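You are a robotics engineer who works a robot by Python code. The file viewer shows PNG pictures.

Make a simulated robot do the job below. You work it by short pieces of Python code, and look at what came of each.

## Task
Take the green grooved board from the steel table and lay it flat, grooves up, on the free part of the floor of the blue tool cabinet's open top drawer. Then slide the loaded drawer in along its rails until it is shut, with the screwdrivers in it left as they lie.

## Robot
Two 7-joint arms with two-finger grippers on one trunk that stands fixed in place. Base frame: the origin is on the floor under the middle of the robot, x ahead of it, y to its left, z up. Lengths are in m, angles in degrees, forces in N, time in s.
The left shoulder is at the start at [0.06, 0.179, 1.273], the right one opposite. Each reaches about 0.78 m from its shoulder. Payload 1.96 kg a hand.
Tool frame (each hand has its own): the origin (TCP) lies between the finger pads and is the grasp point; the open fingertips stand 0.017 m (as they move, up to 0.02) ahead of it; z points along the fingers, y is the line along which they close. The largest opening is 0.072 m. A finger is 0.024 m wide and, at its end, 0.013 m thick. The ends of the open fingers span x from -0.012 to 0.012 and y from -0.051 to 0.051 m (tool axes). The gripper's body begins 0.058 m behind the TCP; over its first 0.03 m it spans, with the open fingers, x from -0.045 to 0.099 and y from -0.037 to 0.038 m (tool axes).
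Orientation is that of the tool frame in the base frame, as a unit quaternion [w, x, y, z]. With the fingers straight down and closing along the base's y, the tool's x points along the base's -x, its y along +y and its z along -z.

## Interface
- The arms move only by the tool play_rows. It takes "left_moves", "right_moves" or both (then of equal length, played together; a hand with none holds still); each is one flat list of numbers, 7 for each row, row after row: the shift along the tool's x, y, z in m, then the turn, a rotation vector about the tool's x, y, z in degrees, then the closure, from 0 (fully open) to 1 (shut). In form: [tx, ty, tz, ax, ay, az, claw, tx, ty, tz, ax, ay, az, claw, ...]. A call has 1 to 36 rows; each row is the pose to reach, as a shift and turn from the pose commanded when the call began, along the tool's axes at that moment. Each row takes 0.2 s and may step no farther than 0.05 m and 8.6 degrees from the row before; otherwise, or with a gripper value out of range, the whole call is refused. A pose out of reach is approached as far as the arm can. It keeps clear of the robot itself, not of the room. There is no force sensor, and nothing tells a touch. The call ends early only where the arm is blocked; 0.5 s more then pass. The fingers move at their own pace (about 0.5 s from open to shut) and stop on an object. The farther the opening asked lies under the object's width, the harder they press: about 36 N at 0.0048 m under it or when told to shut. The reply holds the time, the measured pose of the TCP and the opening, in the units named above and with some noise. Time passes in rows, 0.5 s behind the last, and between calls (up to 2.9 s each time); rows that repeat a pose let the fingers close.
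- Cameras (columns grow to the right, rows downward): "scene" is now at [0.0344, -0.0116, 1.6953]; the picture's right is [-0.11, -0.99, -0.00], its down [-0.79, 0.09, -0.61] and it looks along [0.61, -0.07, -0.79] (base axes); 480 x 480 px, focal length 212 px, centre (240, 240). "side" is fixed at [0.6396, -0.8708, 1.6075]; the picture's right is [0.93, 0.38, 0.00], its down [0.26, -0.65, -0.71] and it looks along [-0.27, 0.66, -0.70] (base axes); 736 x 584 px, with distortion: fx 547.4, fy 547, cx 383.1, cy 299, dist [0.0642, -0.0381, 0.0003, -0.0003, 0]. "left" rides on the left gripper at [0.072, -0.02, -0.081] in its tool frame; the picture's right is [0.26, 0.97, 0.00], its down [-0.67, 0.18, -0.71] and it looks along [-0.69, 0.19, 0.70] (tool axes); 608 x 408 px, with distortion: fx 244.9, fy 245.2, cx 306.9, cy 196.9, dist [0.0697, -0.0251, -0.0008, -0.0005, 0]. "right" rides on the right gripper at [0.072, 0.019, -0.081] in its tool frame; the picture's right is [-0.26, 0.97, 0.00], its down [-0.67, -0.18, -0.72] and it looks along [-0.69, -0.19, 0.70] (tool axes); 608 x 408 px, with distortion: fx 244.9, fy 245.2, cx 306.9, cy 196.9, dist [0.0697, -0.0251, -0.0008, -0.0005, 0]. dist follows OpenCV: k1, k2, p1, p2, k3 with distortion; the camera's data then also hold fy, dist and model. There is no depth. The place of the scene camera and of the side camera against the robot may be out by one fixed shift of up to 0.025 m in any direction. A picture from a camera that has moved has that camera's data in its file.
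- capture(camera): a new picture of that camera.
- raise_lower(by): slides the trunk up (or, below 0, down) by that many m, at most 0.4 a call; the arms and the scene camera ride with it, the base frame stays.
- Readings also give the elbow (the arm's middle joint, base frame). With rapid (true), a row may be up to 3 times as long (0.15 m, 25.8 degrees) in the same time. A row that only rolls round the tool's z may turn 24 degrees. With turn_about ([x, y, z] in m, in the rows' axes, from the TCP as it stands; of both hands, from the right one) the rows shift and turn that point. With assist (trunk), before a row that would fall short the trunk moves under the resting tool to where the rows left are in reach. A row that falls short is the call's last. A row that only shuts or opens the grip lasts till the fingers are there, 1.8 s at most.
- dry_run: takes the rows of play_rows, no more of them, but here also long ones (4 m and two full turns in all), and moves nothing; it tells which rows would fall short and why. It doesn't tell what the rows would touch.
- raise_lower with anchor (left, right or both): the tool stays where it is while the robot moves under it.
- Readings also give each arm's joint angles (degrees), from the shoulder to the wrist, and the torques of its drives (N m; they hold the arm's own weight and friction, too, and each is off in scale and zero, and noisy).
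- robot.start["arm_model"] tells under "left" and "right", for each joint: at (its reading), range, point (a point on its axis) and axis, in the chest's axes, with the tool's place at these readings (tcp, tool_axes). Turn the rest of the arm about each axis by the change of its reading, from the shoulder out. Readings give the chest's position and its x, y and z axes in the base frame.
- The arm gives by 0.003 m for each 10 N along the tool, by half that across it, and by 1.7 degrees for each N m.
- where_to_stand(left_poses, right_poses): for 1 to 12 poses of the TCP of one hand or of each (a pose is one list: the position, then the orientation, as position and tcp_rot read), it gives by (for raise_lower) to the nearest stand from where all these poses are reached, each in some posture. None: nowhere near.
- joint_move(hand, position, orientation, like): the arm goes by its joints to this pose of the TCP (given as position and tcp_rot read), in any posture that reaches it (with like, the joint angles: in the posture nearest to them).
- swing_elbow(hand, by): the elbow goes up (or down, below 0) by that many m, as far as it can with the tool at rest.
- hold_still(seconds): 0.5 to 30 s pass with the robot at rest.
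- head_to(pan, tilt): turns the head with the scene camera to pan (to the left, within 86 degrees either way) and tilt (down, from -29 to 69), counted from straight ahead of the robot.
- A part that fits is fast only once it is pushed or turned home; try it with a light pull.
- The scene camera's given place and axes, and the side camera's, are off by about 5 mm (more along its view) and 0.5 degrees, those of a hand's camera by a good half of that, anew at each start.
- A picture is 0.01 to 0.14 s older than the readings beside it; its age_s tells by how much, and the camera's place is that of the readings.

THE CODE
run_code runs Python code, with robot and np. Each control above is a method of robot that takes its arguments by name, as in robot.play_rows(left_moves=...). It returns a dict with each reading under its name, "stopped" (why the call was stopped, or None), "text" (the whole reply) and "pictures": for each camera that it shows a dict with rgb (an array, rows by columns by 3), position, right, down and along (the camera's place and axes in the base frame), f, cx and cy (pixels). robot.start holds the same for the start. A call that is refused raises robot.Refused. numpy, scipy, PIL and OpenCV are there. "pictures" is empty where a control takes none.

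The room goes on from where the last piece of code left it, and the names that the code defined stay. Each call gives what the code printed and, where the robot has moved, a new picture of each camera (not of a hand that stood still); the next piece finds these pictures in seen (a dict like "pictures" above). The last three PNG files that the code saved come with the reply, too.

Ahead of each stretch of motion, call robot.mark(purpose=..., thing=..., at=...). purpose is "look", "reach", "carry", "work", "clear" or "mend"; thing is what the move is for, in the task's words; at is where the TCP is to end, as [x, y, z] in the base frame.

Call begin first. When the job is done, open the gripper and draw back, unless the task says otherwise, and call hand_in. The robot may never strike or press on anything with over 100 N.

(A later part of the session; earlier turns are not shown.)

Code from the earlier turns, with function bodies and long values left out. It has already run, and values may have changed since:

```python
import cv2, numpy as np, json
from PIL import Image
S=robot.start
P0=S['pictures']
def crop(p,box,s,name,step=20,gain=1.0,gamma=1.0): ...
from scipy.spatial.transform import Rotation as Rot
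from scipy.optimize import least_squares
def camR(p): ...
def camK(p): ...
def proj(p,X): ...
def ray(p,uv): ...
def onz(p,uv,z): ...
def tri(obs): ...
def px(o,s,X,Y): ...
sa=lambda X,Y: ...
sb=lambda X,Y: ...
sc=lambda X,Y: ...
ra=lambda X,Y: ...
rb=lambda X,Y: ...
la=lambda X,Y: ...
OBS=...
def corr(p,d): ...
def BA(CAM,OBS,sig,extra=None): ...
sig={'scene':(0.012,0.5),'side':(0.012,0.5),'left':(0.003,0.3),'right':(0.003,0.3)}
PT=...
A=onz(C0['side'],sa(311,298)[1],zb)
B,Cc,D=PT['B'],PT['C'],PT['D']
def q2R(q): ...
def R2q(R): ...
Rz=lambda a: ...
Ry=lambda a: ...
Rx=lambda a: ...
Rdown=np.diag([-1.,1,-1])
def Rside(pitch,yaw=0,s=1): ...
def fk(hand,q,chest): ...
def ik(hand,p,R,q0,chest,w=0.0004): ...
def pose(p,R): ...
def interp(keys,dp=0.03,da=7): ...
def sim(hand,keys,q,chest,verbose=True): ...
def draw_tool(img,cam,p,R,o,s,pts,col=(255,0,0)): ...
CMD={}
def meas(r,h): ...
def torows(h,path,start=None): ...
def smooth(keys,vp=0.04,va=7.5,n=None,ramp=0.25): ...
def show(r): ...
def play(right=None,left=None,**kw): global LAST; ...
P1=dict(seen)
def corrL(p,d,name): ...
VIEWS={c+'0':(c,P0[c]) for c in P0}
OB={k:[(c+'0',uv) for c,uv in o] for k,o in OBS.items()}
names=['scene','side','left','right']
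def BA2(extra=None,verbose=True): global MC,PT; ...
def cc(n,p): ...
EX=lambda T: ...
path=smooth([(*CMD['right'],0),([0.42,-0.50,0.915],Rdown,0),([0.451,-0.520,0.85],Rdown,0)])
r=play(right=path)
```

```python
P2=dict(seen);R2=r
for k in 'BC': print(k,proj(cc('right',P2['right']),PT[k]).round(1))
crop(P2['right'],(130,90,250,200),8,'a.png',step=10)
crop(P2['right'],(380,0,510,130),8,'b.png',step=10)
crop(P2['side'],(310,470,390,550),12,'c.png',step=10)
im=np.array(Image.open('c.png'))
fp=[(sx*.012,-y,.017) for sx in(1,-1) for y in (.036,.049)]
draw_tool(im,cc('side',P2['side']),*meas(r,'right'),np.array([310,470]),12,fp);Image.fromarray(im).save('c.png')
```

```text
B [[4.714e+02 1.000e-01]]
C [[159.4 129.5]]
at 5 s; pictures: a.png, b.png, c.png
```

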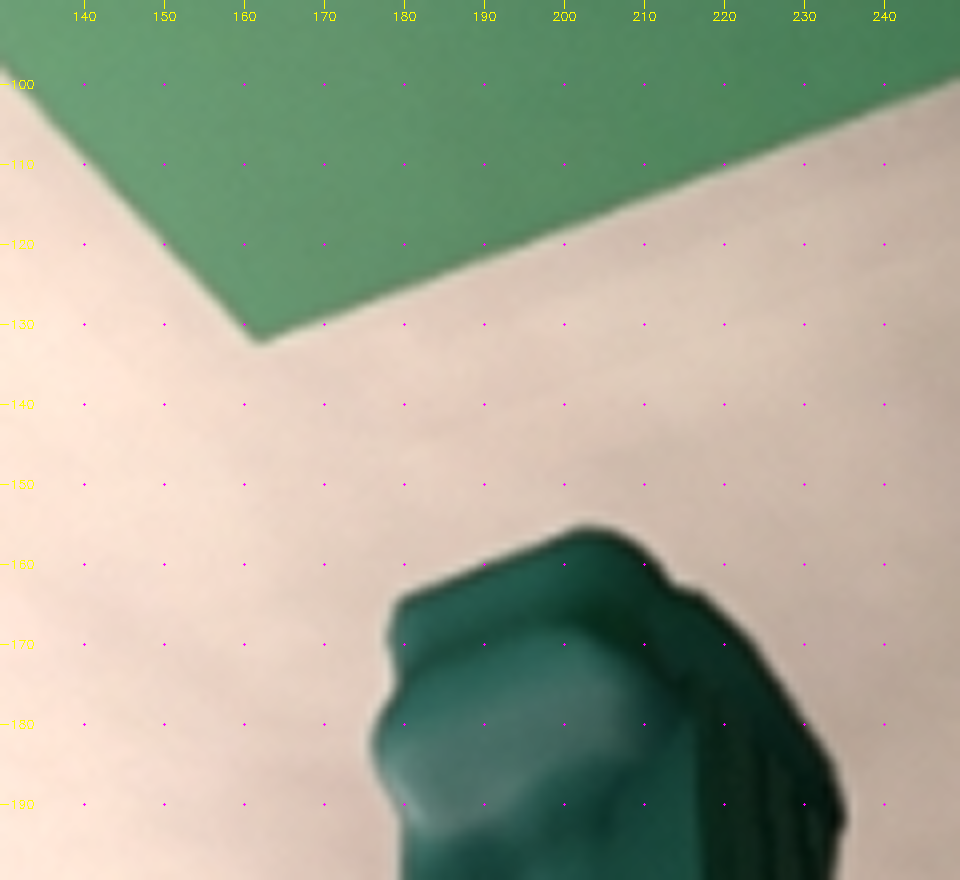

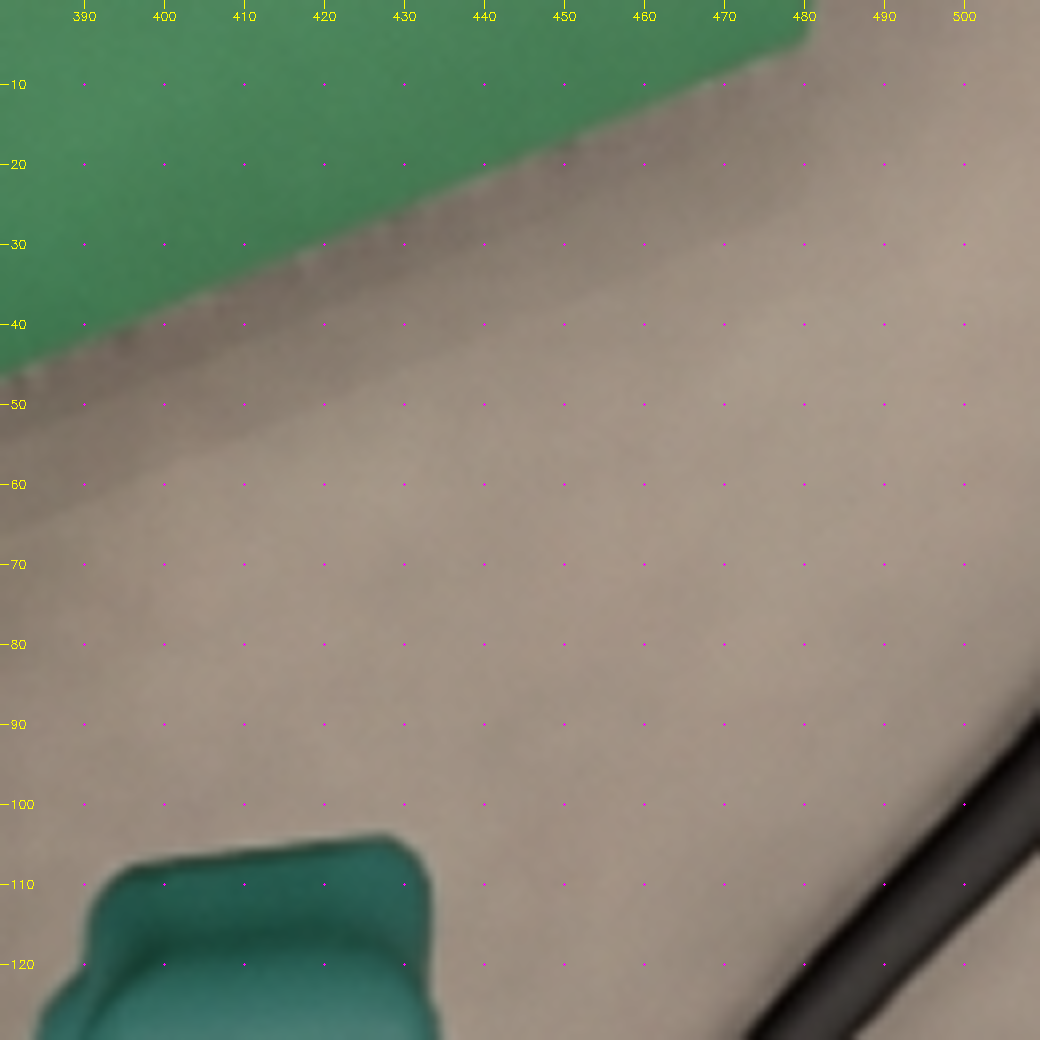

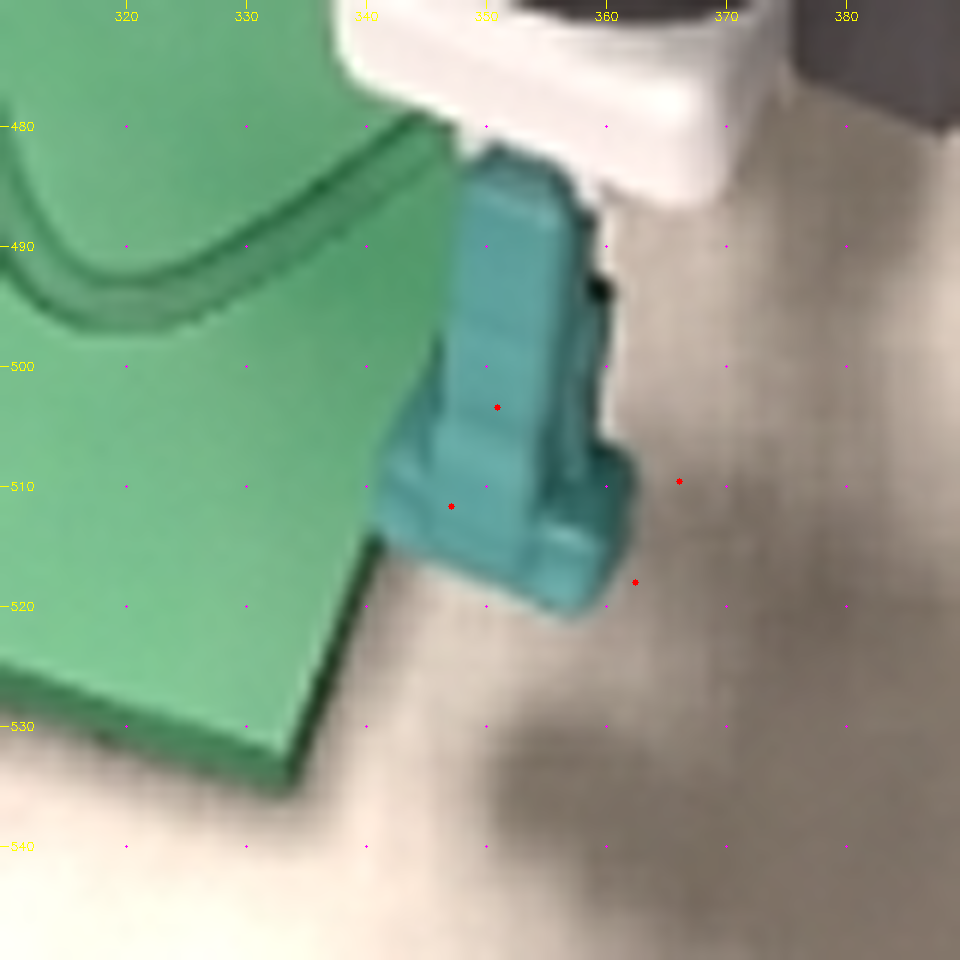

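```python
VIEWS.update({c+'2':(c,P2[c]) for c in P2})
OB['B'].append(('right2',(480.3,4.3)));OB['C'].append(('right2',(161.7,132.8)))
KNOWN=[]
def addknown(view,r,h,q,uv,sd=1.2):
    p,R=meas(r,h);KNOWN.append((view,p+R@np.array(q),np.array(uv),sd))
addknown('side2',R2,'right',(0,-.050,.0165),(349.5,517.8));addknown('side0',S,'right',(0,-.050,.0165),(271,306));addknown('side0',S,'left',(0,-.050,.0165),(500.5,120.2))
addknown('right0',S,'right',(.012,.0435,.017),(412,106),2.5);addknown('right0',S,'right',(.012,-.0435,.017),(192,159.5),2.5)
addknown('left0',S,'left',(.012,-.0435,.017),(203,108.7),2.5);addknown('left0',S,'left',(.012,.0435,.017),(409,158.7),2.5)
def BA2(extra=None,verbose=True):
    global MC,PT
    pn=list(OB)
    x0=np.concatenate([np.zeros(24)]+[tri([(VIEWS[v][1],uv) for v,uv in OB[k]])[0] for k in pn])
    def un(x): return {n:x[6*i:6*i+6] for i,n in enumerate(names)},{k:x[24+3*j:27+3*j] for j,k in enumerate(pn)}
    def f(x):
        M,T=un(x);C={v:corrL(p,M[n],n) for v,(n,p) in VIEWS.items()};r=[]
        for n in names: r+=list(M[n][:3]/sig[n][0])+list(M[n][3:]/np.radians(sig[n][1]))
        r+=list((M['scene'][:3]-M['side'][:3])/0.006)
        for k in pn:
            for v,uv in OB[k]: r+=list((proj(C[v],T[k])[0]-uv)/(0.6 if v[:5] not in('right',) or v=='right0' else 1.0))
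        for v,X,uv,sd in KNOWN: r+=list((proj(C[v],X)[0]-uv)/sd)
        if extra: r+=list(extra(T))
        return np.array(r)
    s=least_squares(f,x0,loss='soft_l1',x_scale=0.01);MC,PT=un(s.x)
    cov=np.linalg.inv(s.jac.T@s.jac);sd=np.sqrt(np.diag(cov))
    for n in names: print(n,MC[n][:3].round(4),np.degrees(MC[n][3:]).round(2))
    for v,X,uv,_ in KNOWN: print('known',v,(proj(cc(*VIEWS[v]),X)[0]-uv).round(1))
    for j,k in enumerate(pn): print(k,PT[k].round(4),'sd',(sd[24+3*j:27+3*j]*1000).round(1),[np.round(proj(cc(*VIEWS[v]),PT[k])[0]-uv,1).tolist() for v,uv in OB[k]] if verbose else '')
BA2(EX)
cs=cc('side',P0['side'])
for dz in (.008,.010,.012): print(dz,[proj(cs,PT[k]-[0,0,dz])[0].round(1)-proj(cs,PT[k])[0].round(1) for k in 'CD'])
im=P0['side']['rgb'].astype(float)
for x in (260,285,310): print(x,[(y,int(im[y,x,0]),int(im[y,x,1])) for y in range(int(503+(x-240)*0.31)-3,int(503+(x-240)*0.31)+8)])
```

```text
scene [-0.0111  0.0059 -0.005 ] [-0.01  0.15 -0.29]
side [-0.0177  0.0096 -0.0018] [-0.41 -0.13 -0.12]
left [0.0006 0.0015 0.0053] [-0.17 -0.08 -0.36]
right [ 0.0035 -0.0004  0.0081] [-0.19  0.51  0.35]
known side2 [ 0.2 -1.4]
known side0 [-0.4 -0.6]
known side0 [-0.7 -0.7]
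known right0 [-17.9   1.3]
known right0 [ 3.1 -3.3]
known left0 [3.6 1. ]
known left0 [-5.4 -0.3]
B [ 0.4202 -0.4404  0.8103] sd [1.  1.4 1.8] [[0.4, -0.1], [0.0, 0.4], [-0.0, -0.3], [0.5, 0.6], [-0.4, -0.6]]
C [ 0.4343 -0.5895  0.8103] sd [1.1 1.5 1.8] [[0.1, 0.0], [-0.4, 0.2], [-0.0, -0.2], [0.3, -0.3]]
D [ 0.2855 -0.6033  0.8102] sd [1.2 1.6 1.8] [[-0.1, -0.2], [-0.5, -0.1], [0.7, 0.6]]
pRf [ 0.4678 -0.1564  0.9283] sd [1.4 2.  2.4] [[-0.2, 0.5], [0.2, 0.1]]
pRb [ 0.4815 -0.1555  0.9281] sd [1.4 1.8 2.3] [[-0.2, 0.5], [0.2, 0.2], [-0.0, 0.1]]
pRbotf [ 0.468  -0.1561  0.8411] sd [1.5 2.2 2.9] [[-0.2, 0.3], [0.2, 0.1]]
pRbotb [ 0.481  -0.1556  0.8408] sd [1.6 2.2 3.2] [[-0.3, 0.7], [0.4, 0.2]]
hR [ 0.4337 -0.1314  0.9257] sd [1.3 1.9 2.3] [[-0.1, 0.0], [0.0, 0.1], [-0.1, 0.1]]
hL [0.4357 0.4415 0.9257] sd [2.1 4.1 2.5] [[0.4, -0.2], [-0.0, -0.2]]
pLf [0.4702 0.4626 0.9294] sd [2.3 6.1 4.4] [[0.3, -0.2], [-0.0, -0.2]]
pLb [0.4812 0.4661 0.9276] sd [2.3 5.9 4.2] [[-0.2, 0.1], [0.0, 0.1]]
s1 [0.5659 0.1244 0.8495] sd [1.8 1.9 2.2] [[-0.0, 0.1], [0.0, 0.0]]
s2 [0.5765 0.0833 0.8493] sd [1.8 1.9 2.3] [[0.0, -0.0], [-0.0, -0.0]]
s3 [0.5688 0.0501 0.8494] sd [1.7 1.9 2.2] [[0.3, -0.1], [-0.0, -0.1]]
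tipO [0.5623 0.2281 0.8529] sd [2.1 2.3 2.8] [[0.1, -0.0], [0.1, -0.1], [0.2, -0.2]]
tipY [0.6335 0.2225 0.8532] sd [2.2 2.4 2.7] [[-0.1, 0.0], [0.0, 0.1]]
tipS [0.732  0.3115 0.8563] sd [2.7 3.  3.1] [[-0.2, 0.2], [0.1, 0.3]]
cabR [ 0.7716 -0.1732  0.9643] sd [2.2 2.1 2.2] [[2.1, -0.6], [-0.1, -0.5], [0.1, -0.0], [-0.2, -0.5]]
lock [ 0.7639 -0.1304  0.9408] sd [1.8 2.1 2.1] [[-0.3, -0.2], [-0.6, -0.1], [0.1, 1.2], [-0.0, 0.7]]
A [ 0.2706 -0.4542  0.8103] sd [1.1 1.5 1.8] [[-0.1, 0.0], [0.1, 0.0]]
0.008 [array([0.3, 2.3]), array([1. , 2.4])]
0.01 [array([0.4, 2.9]), array([1.2, 3. ])]
0.012 [array([0.5, 3.5]), array([1.5, 3.6])]
260 [(506, 132, 199), (507, 133, 200), (508, 137, 203), (509, 129, 192), (510, 77, 136), (511, 70, 123), (512, 82, 120), (513, 95, 112), (514, 123, 122), (515, 167, 157), (516, 188, 176)]
285 [(513, 119, 188), (514, 119, 188), (515, 118, 186), (516, 122, 189), (517, 108, 171), (518, 68, 127), (519, 72, 123), (520, 82, 116), (521, 98, 111), (522, 151, 148), (523, 169, 159)]
310 [(521, 108, 179), (522, 109, 179), (523, 110, 180), (524, 114, 181), (525, 85, 149), (526, 66, 124), (527, 72, 122), (528, 84, 117), (529, 113, 125), (530, 137, 135), (531, 150, 141)]
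at 5 s; pictures: none, as the robot has not moved
```

```python
for v,X,uv,_ in KNOWN: print(v,proj(VIEWS[v][1],X).round(1),uv)
KN_all=list(KNOWN)
KNOWN[:]=KN_all[:3]
BA2(EX,False)
crop(P0['right'],(160,90,460,240),4,'a.png',step=10)
crop(P0['left'],(154,90,454,240),4,'b.png',step=10)
for h,nm,o in (('right','a.png',(160,90)),('left','b.png',(154,90))):
    im=np.array(Image.open(nm))
    fp=[(sx*.012,sy*y,.017) for sx in(1,-1) for sy in (1,-1) for y in (.036,.051)]
    draw_tool(im,cc(h,P0[h]),*meas(S,h),np.array(o),4,fp);draw_tool(im,P0[h],*meas(S,h),np.array(o),4,fp,(0,0,255));Image.fromarray(im).save(nm)
```

```text
side2 [[340.4 510.8]] [349.5 517.8]
side0 [[261.2 301.8]] [271 306]
side0 [[489.9 120.8]] [500.5 120.2]
right0 [[398.3 114.3]] [412 106]
right0 [[212.8 158.5]] [192.  159.5]
left0 [[212.5 119.4]] [203.  108.7]
left0 [[399.7 163.5]] [409.  158.7]
scene [-0.0111  0.005  -0.0042] [-0.03  0.16 -0.39]
side [-0.015   0.0096 -0.0022] [-0.25 -0.37 -0.16]
left [-0.0001  0.001  -0.0002] [-0.23  0.04 -0.43]
right [0.0035 0.0012 0.0056] [-0.21  0.46  0.22]
known side2 [ 0.5 -0.5]
known side0 [0. 0.]
known side0 [0.3 0.5]
B [ 0.4194 -0.4407  0.8134] sd [1.5 1.9 2.4] 
C [ 0.4339 -0.5897  0.8133] sd [1.6 1.8 2.4] 
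D [ 0.2851 -0.6038  0.8132] sd [1.8 1.9 2.4] 
pRf [ 0.4663 -0.1573  0.9314] sd [1.6 2.4 2.7] 
pRb [ 0.4799 -0.1563  0.9311] sd [1.6 2.3 2.6] 
pRbotf [ 0.4663 -0.1574  0.8447] sd [1.7 2.6 3.1] 
pRbotb [ 0.4792 -0.1569  0.8444] sd [1.8 2.6 3.4] 
hR [ 0.4322 -0.1324  0.9287] sd [1.6 2.4 2.6] 
hL [0.4315 0.4409 0.9286] sd [2.5 5.  2.8] 
pLf [0.4662 0.4627 0.932 ] sd [2.7 6.6 4.5] 
pLb [0.4773 0.4661 0.9302] sd [2.8 6.4 4.3] 
s1 [0.5627 0.1232 0.8525] sd [2.1 2.7 2.5] 
s2 [0.5735 0.0821 0.8523] sd [2.1 2.6 2.6] 
s3 [0.5658 0.0489 0.8524] sd [2.  2.6 2.5] 
tipO [0.5589 0.227  0.8559] sd [2.4 3.1 3. ] 
tipY [0.6302 0.2216 0.8562] sd [2.5 3.1 2.9] 
tipS [0.7282 0.3109 0.8594] sd [3.  3.7 3.2] 
cabR [ 0.7687 -0.1741  0.9675] sd [2.4 2.4 2.5] 
lock [ 0.7613 -0.1315  0.9439] sd [1.9 2.5 2.4] 
A [ 0.27   -0.4546  0.8133] sd [1.6 1.9 2.4]
at 5 s; pictures: a.png, b.png
```

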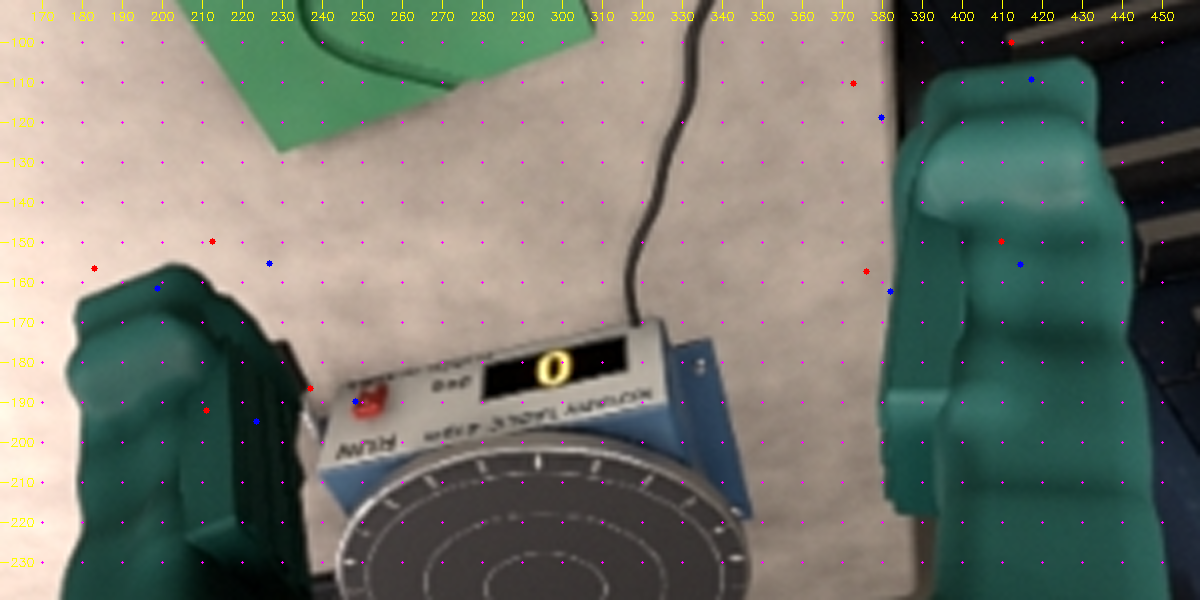

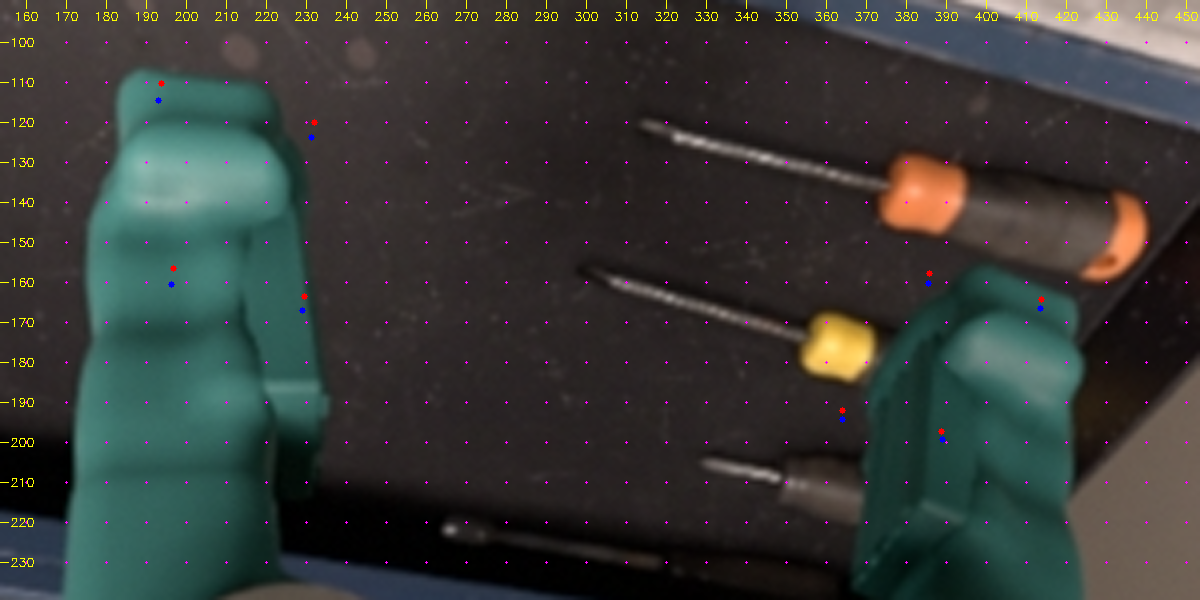

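```python
TOOLOBS=[('right0',S,'right',1,(412,106)),('right0',S,'right',-1,(192,159.5)),('left0',S,'left',-1,(203,108.7)),('left0',S,'left',1,(408.5,160))]
def BA2(extra=None,verbose=True,only=None):
    global MC,PT
    pn=list(OB)
    x0=np.concatenate([np.zeros(24)]+[tri([(VIEWS[v][1],uv) for v,uv in OB[k]])[0] for k in pn]+[[.012,.045,.014]])
    def un(x): return {n:x[6*i:6*i+6] for i,n in enumerate(names)},{k:x[24+3*j:27+3*j] for j,k in enumerate(pn)}
    def f(x):
        M,T=un(x);C={v:corrL(p,M[n],n) for v,(n,p) in VIEWS.items()};r=[]
        for n in names: r+=list(M[n][:3]/sig[n][0])+list(M[n][3:]/np.radians(sig[n][1]))
        r+=list((M['scene'][:3]-M['side'][:3])/0.006)
        for k in pn:
            for v,uv in OB[k]: r+=list((proj(C[v],T[k])[0]-uv)/(0.6 if v[:5] not in('right',) or v=='right0' else 1.0))
        for v,X,uv,sd in KNOWN: r+=list((proj(C[v],X)[0]-uv)/sd)
        g=x[-3:];r+=list((g-[.012,.045,.014])/[.001,.002,.003])
        for v,rr,h,sy,uv in TOOLOBS:
            p,R=meas(rr,h);r+=list((proj(C[v],p+R@(g*[1,sy,1]))[0]-uv)/2.0)
        if extra: r+=list(extra(T))
        return np.array(r)
    s=least_squares(f,x0,loss='soft_l1',x_scale=0.01);MC,PT=un(s.x)
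    cov=np.linalg.inv(s.jac.T@s.jac);sd=np.sqrt(np.diag(cov))
    for n in names: print(n,MC[n][:3].round(4),np.degrees(MC[n][3:]).round(2))
    g=s.x[-3:];print('tip',g.round(4),[(proj(cc(*VIEWS[v]),meas(rr,h)[0]+meas(rr,h)[1]@(g*[1,sy,1]))[0]-uv).round(1) for v,rr,h,sy,uv in TOOLOBS])
    for v,X,uv,_ in KNOWN: print('known',v,(proj(cc(*VIEWS[v]),X)[0]-uv).round(1))
    for j,k in enumerate(pn):
        if only is None or k in only: print(k,PT[k].round(4),'sd',(sd[24+3*j:27+3*j]*1000).round(1),[np.round(proj(cc(*VIEWS[v]),PT[k])[0]-uv,1).tolist() for v,uv in OB[k]] if verbose else '')
BA2(EX)
zt=PT['B'][2]-0.0105
print('table edge',[onz(cc('side',P0['side']),uv,zt).round(4) for uv in [(305,391),(287.5,419),(238,501),(225,522)]],[onz(cc('right',P0['right']),uv,zt).round(4) for uv in [(100,44),(160,23),(200,9)]])
```

```text
scene [-0.012   0.0037 -0.0025] [ 0.01  0.13 -0.27]
side [-0.0158  0.0066 -0.0013] [-0.21 -0.25 -0.08]
left [-0.0004  0.0043 -0.0008] [-0.02 -0.   -0.36]
right [0.0015 0.0011 0.0058] [-0.23  0.5   0.4 ]
tip [0.012  0.0475 0.0143] [array([-2.2, -0.4]), array([-0. , -0.4]), array([-0.5,  0.7]), array([0.8, 0.6])]
known side2 [ 1.1 -1.5]
known side0 [ 0.7 -0.4]
known side0 [-0.4  0.6]
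B [ 0.4193 -0.4422  0.813 ] sd [1.3 0.9 1.9] [[0.3, -0.0], [0.0, 0.3], [-0.0, -0.3], [0.5, 0.5], [-0.3, -0.5]]
C [ 0.4334 -0.5912  0.813 ] sd [1.3 1.1 1.9] [[-0.2, 0.0], [-0.4, 0.1], [-0.0, -0.2], [0.4, -0.1]]
D [ 0.2847 -0.6049  0.8129] sd [1.5 1.3 1.9] [[-0.2, -0.3], [-0.5, -0.1], [0.9, 0.8]]
pRf [ 0.467  -0.1583  0.9314] sd [1.6 1.8 2.4] [[-0.2, 0.5], [0.2, 0.1]]
pRb [ 0.4807 -0.1574  0.9312] sd [1.5 1.7 2.3] [[-0.2, 0.5], [0.2, 0.1], [0.0, 0.0]]
pRbotf [ 0.467  -0.1583  0.8448] sd [1.6 2.  2.9] [[-0.2, 0.4], [0.2, 0.1]]
pRbotb [ 0.48   -0.1578  0.8444] sd [1.7 2.1 3.1] [[-0.3, 0.7], [0.4, 0.2]]
hR [ 0.433  -0.1332  0.9287] sd [1.5 1.8 2.3] [[-0.0, 0.1], [0.0, 0.0], [-0.1, 0.1]]
hL [0.4333 0.4433 0.9286] sd [2.  3.4 2.5] [[0.3, -0.3], [-0.1, -0.1]]
pLf [0.4684 0.4655 0.9315] sd [2.2 5.6 4.5] [[0.4, -0.2], [-0.0, -0.2]]
pLb [0.4794 0.4687 0.9299] sd [2.2 5.2 4.2] [[-0.1, 0.1], [0.0, 0.1]]
s1 [0.5643 0.1227 0.8528] sd [1.9 1.5 2.2] [[-0.1, 0.1], [0.0, 0.1]]
s2 [0.575  0.0814 0.8526] sd [1.8 1.5 2.3] [[-0.1, 0.0], [0.0, 0.1]]
s3 [0.5673 0.048  0.8527] sd [1.8 1.5 2.1] [[0.1, -0.1], [-0.0, -0.1]]
tipO [0.5607 0.2271 0.8559] sd [2.  1.7 2.7] [[0.0, -0.0], [-0.0, -0.0], [-0.0, 0.0]]
tipY [0.6322 0.2215 0.8563] sd [2.2 1.8 2.7] [[-0.0, 0.0], [0.0, 0.0]]
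tipS [0.7306 0.311  0.8593] sd [2.6 2.5 2.9] [[-0.1, 0.1], [0.0, 0.1]]
cabR [ 0.7704 -0.1758  0.968 ] sd [2.4 1.8 2.2] [[2.2, -1.0], [-0.1, -0.4], [0.2, -0.1], [-0.1, -0.8]]
lock [ 0.7627 -0.1331  0.9443] sd [1.9 1.8 2.1] [[-0.3, -0.4], [-0.8, -0.1], [0.1, 0.8], [0.1, 0.6]]
A [ 0.2697 -0.4558  0.813 ] sd [1.4 1.1 1.9] [[-0.1, 0.1], [0.1, 0.0]]
table edge [array([ 0.2742, -0.3842,  0.8025]), array([ 0.2742, -0.4464,  0.8025]), array([ 0.2765, -0.5993,  0.8025]), array([ 0.2766, -0.6331,  0.8025])] [array([ 0.276 , -0.7062,  0.8025]), array([ 0.2754, -0.6094,  0.8025]), array([ 0.2753, -0.5495,  0.8025])]
at 5 s; pictures: none, as the robot has not moved
```

```python
def dry(h,keys):
    return robot.dry_run(**{h+'_moves':torows(h,[(np.array(k[0]),k[1],0) for k in keys])})['text']
pre=[([0.451,-0.52,0.8215],Rdown),([0.389,-0.52,0.8215],Rdown),([0.393,-0.52,0.86],Rdown)]
def rest(s): return [([0.185,-0.52,0.808],Rside(0,0,s)),([0.245,-0.52,0.808],Rside(0,0,s)),([0.27,-0.53,0.88],Rside(0,0,s)),([0.44,-0.47,0.98],Rside(0,0,s)),([0.57,-0.28,1.02],Rside(0,0,s)),([0.6,-0.02,1.02],Rside(10,0,s)),([0.62,-0.02,0.92],Rside(28,0,s)),([0.59,-0.02,0.885],Rside(50,0,s))]
for s in (1,-1):
    print('s',s,'direct:',dry('right',pre+[([0.18,-0.52,0.86],Rside(15,0,s))]+rest(s)))
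    for yaw in (-30,-50,-70):
        print('s',s,yaw,dry('right',pre+[([0.28,-0.58,0.88],Rside(45,yaw,s)),([0.19,-0.58,0.88],Rside(10,yaw*0.8,s))]+rest(s)))
```

```text
s 1 direct: right hand would fall short: row 5, 6, 10, 11, 12 (row 5: joint 1, 6 at its end (1 is at the shoulder); short by 0.051 m and 16.0 degrees; another posture of the arm reaches the last pose; with assist the robot looks for a place from which the rows are in reach)
s 1 -30 right hand would fall short: row 6, 7, 11, 12, 13 (row 6: joint 1, 6 at its end (1 is at the shoulder); short by 0.069 m and 21.0 degrees; another posture of the arm reaches the last pose; with assist the robot looks for a place from which the rows are in reach)
s 1 -50 every row is in reach
s 1 -70 every row is in reach
s -1 direct: every row is in reach
s -1 -30 every row is in reach
s -1 -50 every row is in reach
s -1 -70 every row is in reach
at 5 s; pictures: scene, side
```

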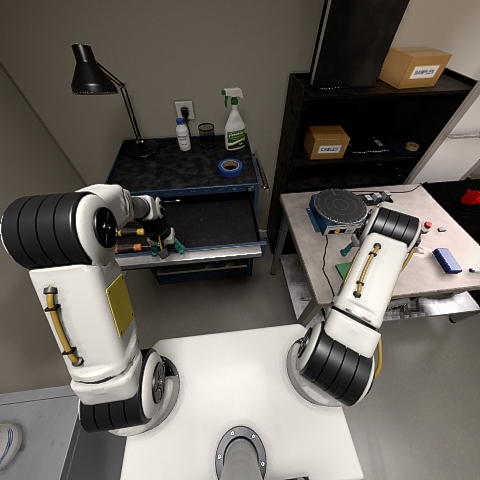

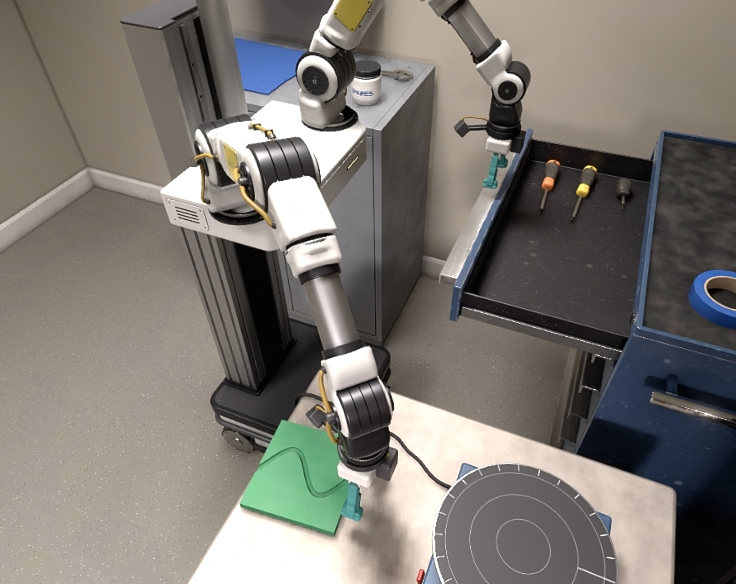

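```python
robot.mark(purpose='work',thing='green grooved board',at=[0.389,-0.520,0.822])
y=-0.520
path=[([0.451,y,0.840],Rdown,0),([0.451,y,0.828],Rdown,0),([0.450,y,0.8222],Rdown,0)]
path+=[([x,y,0.8213],Rdown,0) for x in (0.446,0.440,0.433,0.425,0.417,0.409,0.402,0.396,0.3915,0.389)]
r=play(right=path);show(r)
```

```text
right err mm [-1.3  0.   2.4] deg [0.   0.11 0.  ]
stopped None
time_s 8.0
left_position [0.4524, 0.1883, 0.9693]
left_tcp_rot [-0.002, 0.0, 1.0, 0.001]
left_grip_width 0.0721
right_position [0.3877, -0.52, 0.8237]
right_tcp_rot [-0.001, 0.0, 1.0, 0.0]
right_grip_width 0.0719
right_joint angles [43.3, 58.6, -4.1, 82.7, 5.7, 38.9, -49.8]
right_joint torques [0.46, -15.92, -0.44, -4.7, -0.03, 0.11, 0.01]
left_joint angles [1.1, 24.8, -0.5, 110.2, 0.2, 45.0, -1.8]
left_joint torques [-0.03, -11.48, -0.9, -4.42, 0.02, -0.08, -0.06]
chest position [0.0013, -0.0017, 1.1242]
at 8 s; pictures: scene, right, side
```

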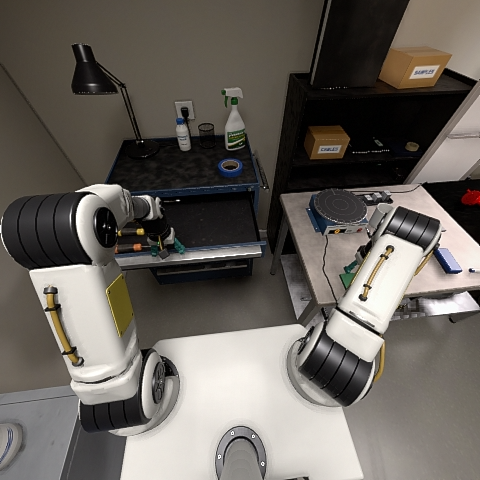

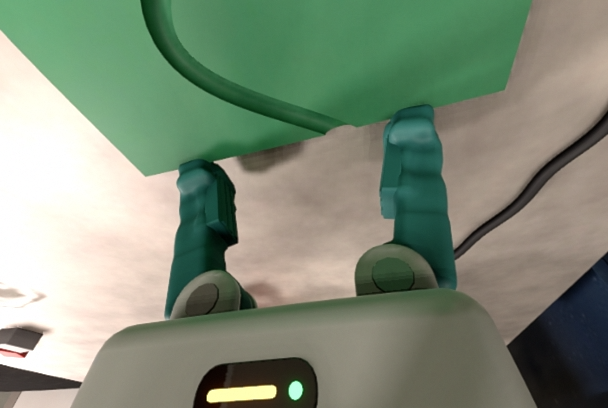

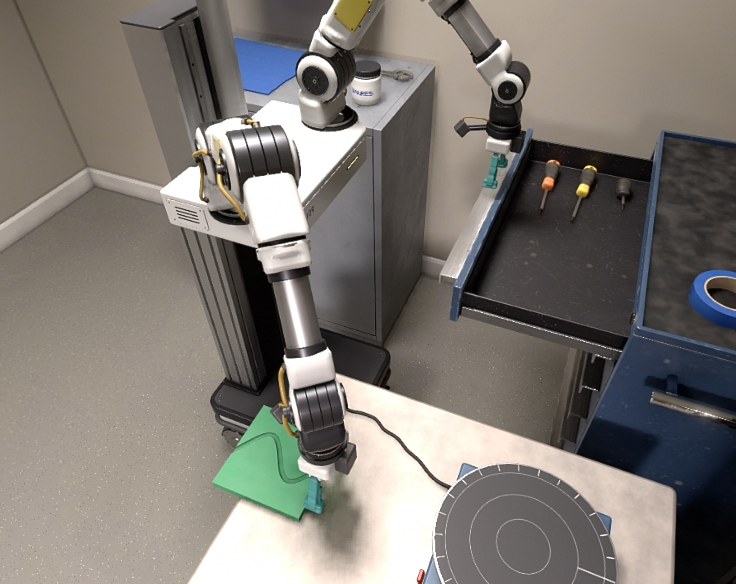

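```python
P3=dict(seen);R3=r
crop(P3['side'],(195,390,345,540),7,'a.png',step=10)
crop(P3['right'],(130,140,260,230),8,'b.png',step=10)
crop(P3['right'],(370,60,530,150),8,'c.png',step=10)
```

```text
at 8 s; pictures: a.png, b.png, c.png
```

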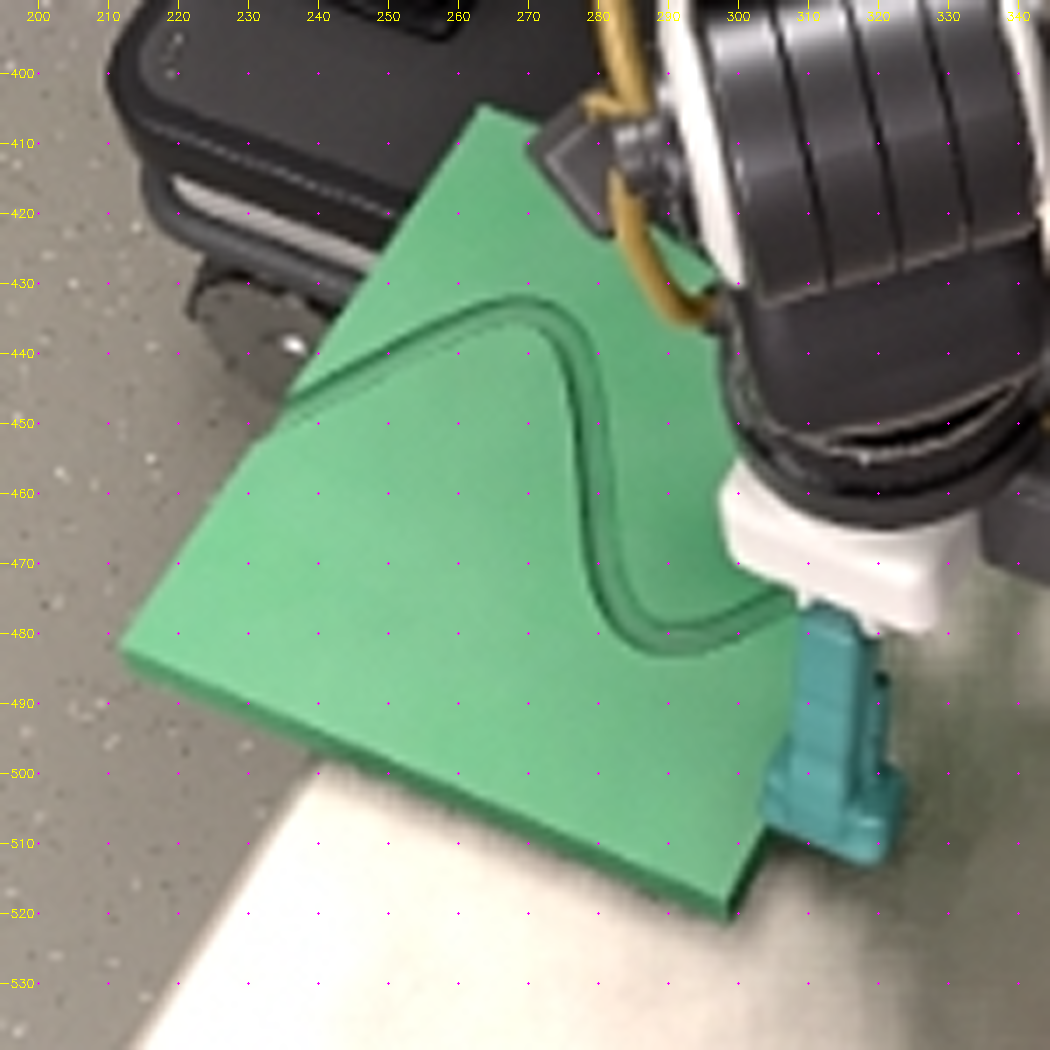

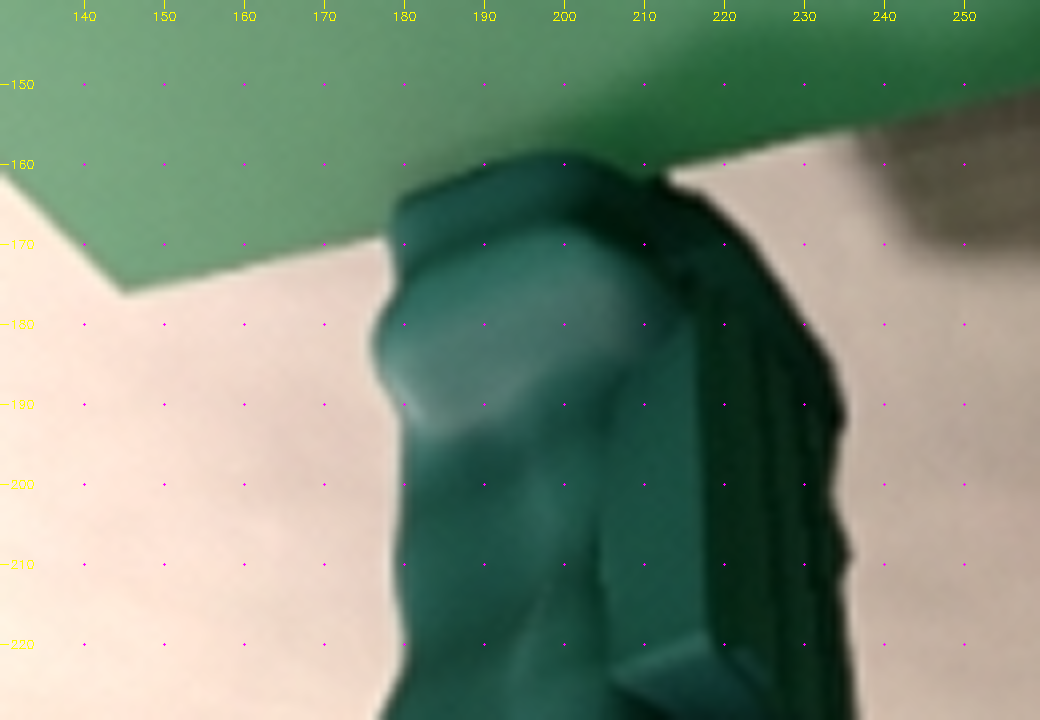

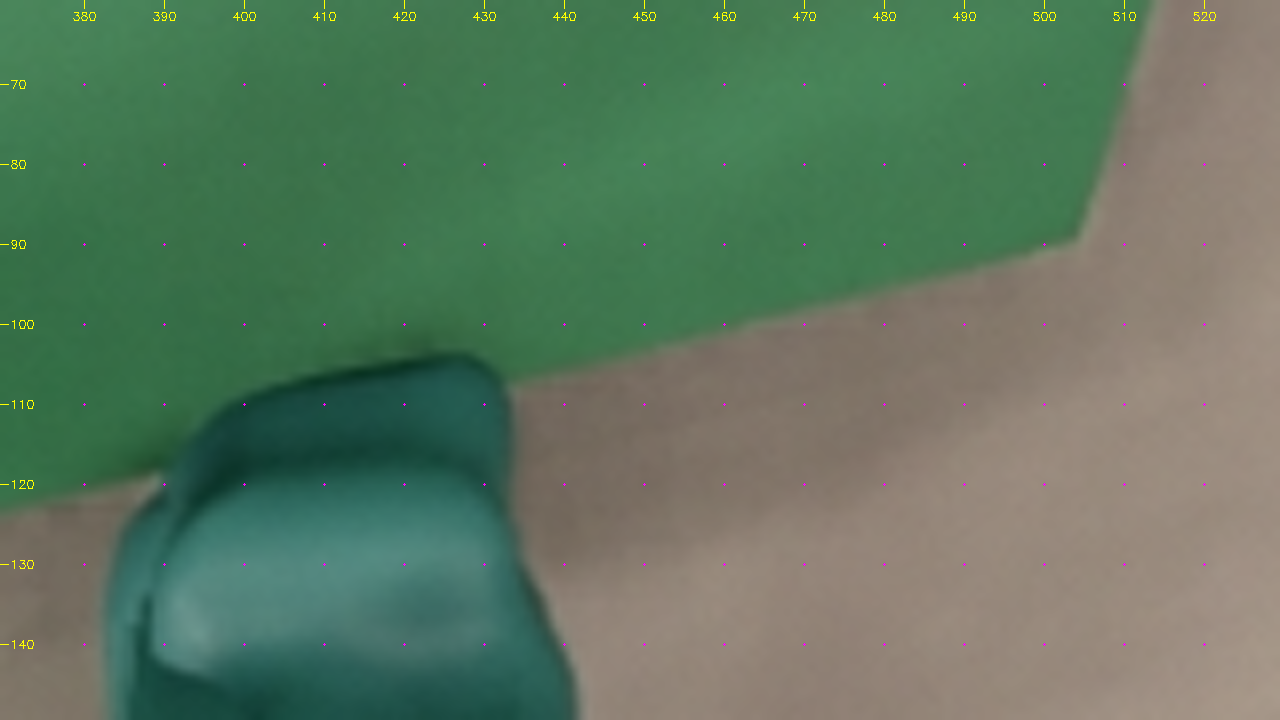

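```python
VIEWS.update({c+'3':(c,P3[c]) for c in P3})
OB['C3']=[('side3',(298.3,518.3)),('right3',(145,176.4))]
cs=cc('side',P3['side']);cr=cc('right',P3['right'])
print(tri([(cs,(298.3,518.3)),(cr,(145,176.4))]))
for z in (0.811,0.813):
    print(z,[onz(cs,uv,z).round(4) for uv in [(263.4,404.2),(211.3,481.8),(298.3,518.3)]],[onz(cr,uv,z).round(4) for uv in [(145,176.4),(504.2,89.3)]])
yb=-0.5165
Rg=Rside(0,0,-1)
def Rmix(f): return (Rot.from_rotvec(Rot.from_matrix(Rg@Rdown.T).as_rotvec()*f)*Rot.from_matrix(Rdown)).as_matrix()
keys=[(*CMD['right'],0),([0.391,-0.52,0.850],Rdown,0),([0.33,-0.525,0.885],Rmix(.25),0),([0.23,-0.525,0.865],Rmix(.62),0),([0.185,-0.52,0.825],Rmix(.9),0.15),([0.19,yb,0.8065],Rg,0.3)]
path=smooth(keys,vp=0.035,va=7.0,ramp=0.15);print(len(path))
hand=[(sx*.012,sy*.052,.018) for sx in(1,-1) for sy in(1,-1)]+[(x,sy*.04,z) for x in(-.05,.11) for sy in(1,-1) for z in(-.058,-.11)]
def gap(p,R):
    H=p+np.array(hand)@R.T
    return np.min(np.hypot(np.maximum(0.225-H[:,0],0),np.maximum(H[:,2]-0.813,0)))
for p,R,c in path: print(p.round(3),R[:,2].round(2),round(c,2),'gap',round(gap(p,R),3))
print(robot.dry_run(right_moves=torows('right',path+[(np.array(k[0]),k[1],0) for k in rest(-1)[1:]]))['text'])
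```

```text
(array([ 0.37701505, -0.59202393,  0.81335314]), [array([ 0.2, -0. ]), array([-0.8, -0.3])])
0.811 [array([ 0.2248, -0.4404,  0.811 ]), array([ 0.2255, -0.5915,  0.811 ]), array([ 0.376 , -0.5914,  0.811 ])] [array([ 0.3787, -0.5942,  0.811 ]), array([ 0.3787, -0.4417,  0.811 ])]
0.813 [array([ 0.2258, -0.4415,  0.813 ]), array([ 0.2265, -0.5922,  0.813 ]), array([ 0.3766, -0.5921,  0.813 ])] [array([ 0.3775, -0.5922,  0.813 ]), array([ 0.3774, -0.443 ,  0.813 ])]
22
[ 0.39  -0.52   0.827] [ 0.  0. -1.] 0.0 gap 0.0
[ 0.391 -0.52   0.842] [ 0.  0. -1.] 0.0 gap 0.011
[ 0.385 -0.521  0.864] [ 0.03 -0.03 -1.  ] 0.0 gap 0.031
[ 0.372 -0.522  0.874] [ 0.1  -0.09 -0.99] 0.0 gap 0.037
[ 0.358 -0.523  0.88 ] [ 0.17 -0.15 -0.97] 0.0 gap 0.038
[ 0.345 -0.524  0.883] [ 0.25 -0.2  -0.95] 0.0 gap 0.038
[ 0.33  -0.525  0.885] [ 0.33 -0.24 -0.91] 0.0 gap 0.035
[ 0.315 -0.525  0.884] [ 0.41 -0.28 -0.87] 0.0 gap 0.031
[ 0.299 -0.525  0.883] [ 0.49 -0.31 -0.82] 0.0 gap 0.026
[ 0.283 -0.525  0.88 ] [ 0.56 -0.32 -0.76] 0.0 gap 0.02
[ 0.266 -0.525  0.876] [ 0.63 -0.33 -0.7 ] 0.0 gap 0.014
[ 0.251 -0.525  0.872] [ 0.7  -0.33 -0.63] 0.0 gap 0.007
[ 0.237 -0.525  0.868] [ 0.77 -0.32 -0.56] 0.0 gap 0.001
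[ 0.225 -0.525  0.863] [ 0.82 -0.3  -0.48] 0.01 gap 0.002
[ 0.213 -0.524  0.857] [ 0.87 -0.28 -0.4 ] 0.04 gap 0.006
[ 0.201 -0.523  0.849] [ 0.91 -0.24 -0.33] 0.07 gap 0.016
[ 0.192 -0.522  0.84 ] [ 0.95 -0.2  -0.25] 0.1 gap 0.023
[ 0.186 -0.521  0.83 ] [ 0.97 -0.14 -0.17] 0.13 gap 0.027
[ 0.185 -0.519  0.821] [ 0.99 -0.09 -0.1 ] 0.19 gap 0.025
[ 0.187 -0.518  0.813] [ 1.   -0.04 -0.04] 0.25 gap 0.021
[ 0.189 -0.517  0.808] [ 1.   -0.01 -0.01] 0.29 gap 0.018
[ 0.19  -0.516  0.806] [ 1. -0. -0.] 0.3 gap 0.017
every row is in reach
at 8 s; pictures: scene, side
```

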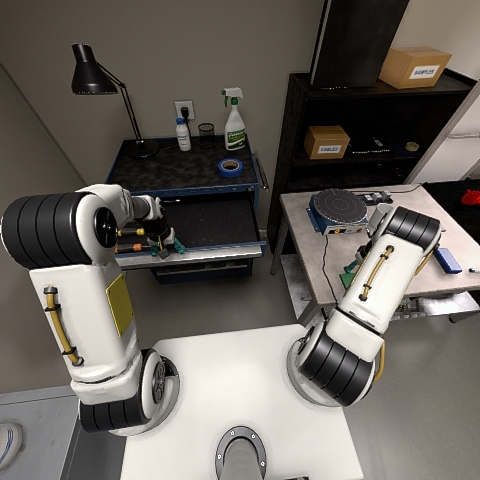

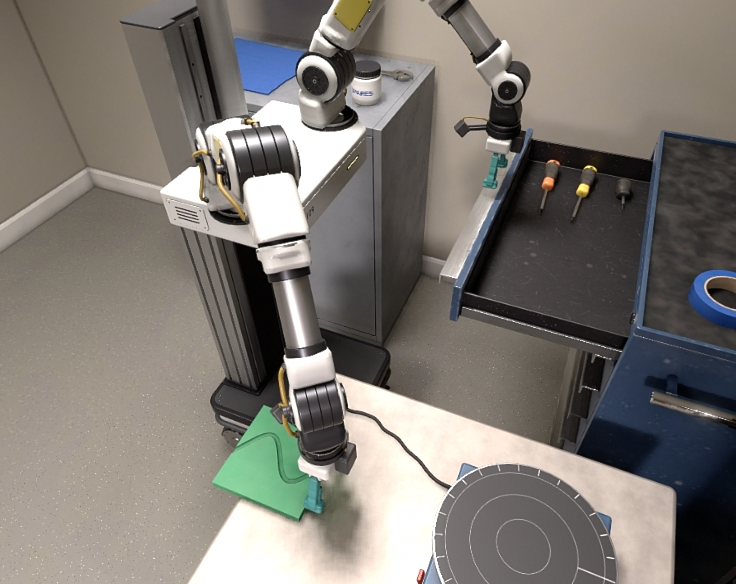

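```python
yb=-0.520
keys=[(*CMD['right'],0),([0.391,-0.52,0.848],Rdown,0),([0.33,-0.523,0.893],Rmix(.25),0.15),([0.225,-0.525,0.888],Rmix(.6),0.35),([0.176,-0.522,0.835],Rmix(.9),0.35),([0.185,yb,0.8065],Rg,0.35)]
path=smooth(keys,vp=0.035,va=7.0,ramp=0.15);print(len(path))
print([round(gap(p,R),3) for p,R,c in path])
t=robot.dry_run(right_moves=torows('right',path+[(np.array(k[0]),k[1],0) for k in rest(-1)[1:]]))['text'];print(t)
assert t.startswith('every') and min(gap(p,R) for p,R,c in path[2:])>0.018
robot.mark(purpose='reach',thing='green grooved board',at=[0.244,yb,0.808])
r=play(right=path);show(r)
```

```text
22
[np.float64(0.0), np.float64(0.011), np.float64(0.032), np.float64(0.041), np.float64(0.044), np.float64(0.045), np.float64(0.043), np.float64(0.04), np.float64(0.036), np.float64(0.032), np.float64(0.028), np.float64(0.025), np.float64(0.023), np.float64(0.024), np.float64(0.022), np.float64(0.026), np.float64(0.033), np.float64(0.036), np.float64(0.034), np.float64(0.028), np.float64(0.024), np.float64(0.022)]
every row is in reach
right err mm [-1.7  0.5  0.9] deg [-0.06 -0.06  0.06]
stopped None
time_s 12.9
left_position [0.4509, 0.1892, 0.9683]
left_tcp_rot [-0.002, 0.0, 1.0, 0.001]
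left_grip_width 0.0721
right_position [0.1833, -0.5195, 0.8074]
right_tcp_rot [0.5, -0.5, 0.499, -0.5]
right_grip_width 0.0471
right_joint angles [111.7, 86.6, 11.0, 87.0, -112.4, -82.4, -80.1]
right_joint torques [-0.07, -13.29, 2.77, -1.46, 0.3, -1.14, 0.01]
left_joint angles [1.2, 25.5, -0.5, 110.0, 0.3, 44.6, -1.8]
left_joint torques [-0.17, -11.36, -0.82, -4.48, 0.02, -0.07, -0.06]
chest position [0.0011, -0.0021, 1.1278]
at 13 s; pictures: scene, right, side
```

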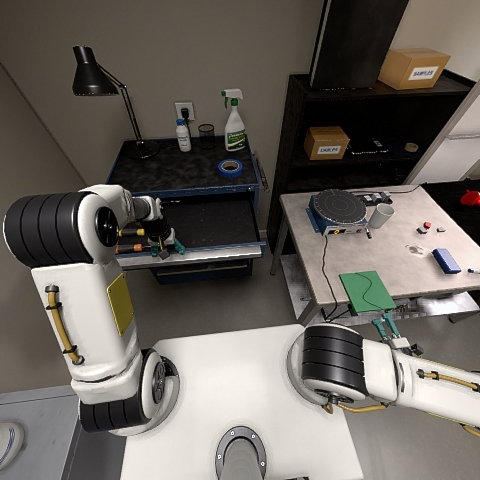

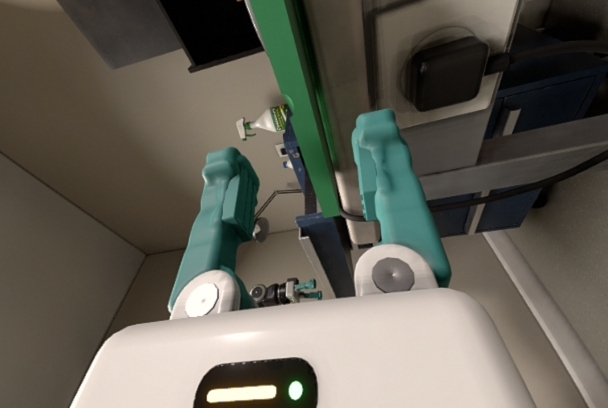

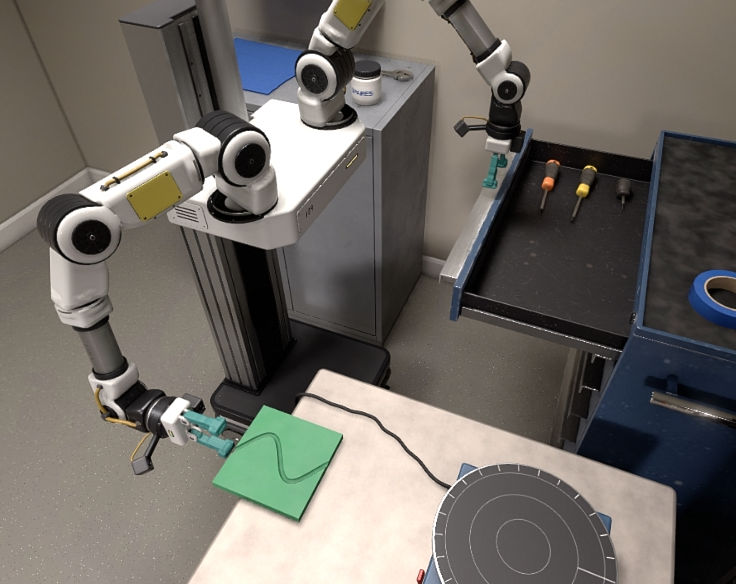

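```python
P4=dict(seen);R4=r
cr=cc('right',P4['right'])
crop(P4['right'],(190,0,540,260),4,'a.png',step=20,gamma=0.6)
im=np.array(Image.open('a.png'))
def drawpts(im,cam,pts,o,s,col):
    for uv in proj(cam,np.array(pts)):
        cv2.circle(im,tuple(int(v) for v in (uv-o+.5)*s),2,col,-1)
ys=np.linspace(-0.592,-0.442,16)
drawpts(im,cr,[(0.2262,y,z) for y in ys for z in (0.813,0.803)],np.array([190,0]),4,(255,0,0))
drawpts(im,cr,[(0.275,y,z) for y in np.linspace(-.6,-.33,28) for z in (0.803,0.773)],np.array([190,0]),4,(0,255,255))
Image.fromarray(im).save('a.png')
crop(P4['side'],(110,370,300,500),6,'b.png',step=10,gamma=0.8)
crop(P4['scene'],(310,255,440,365),8,'c.png',step=10,gamma=0.7)
```

```text
at 13 s; pictures: a.png, b.png, c.png
```

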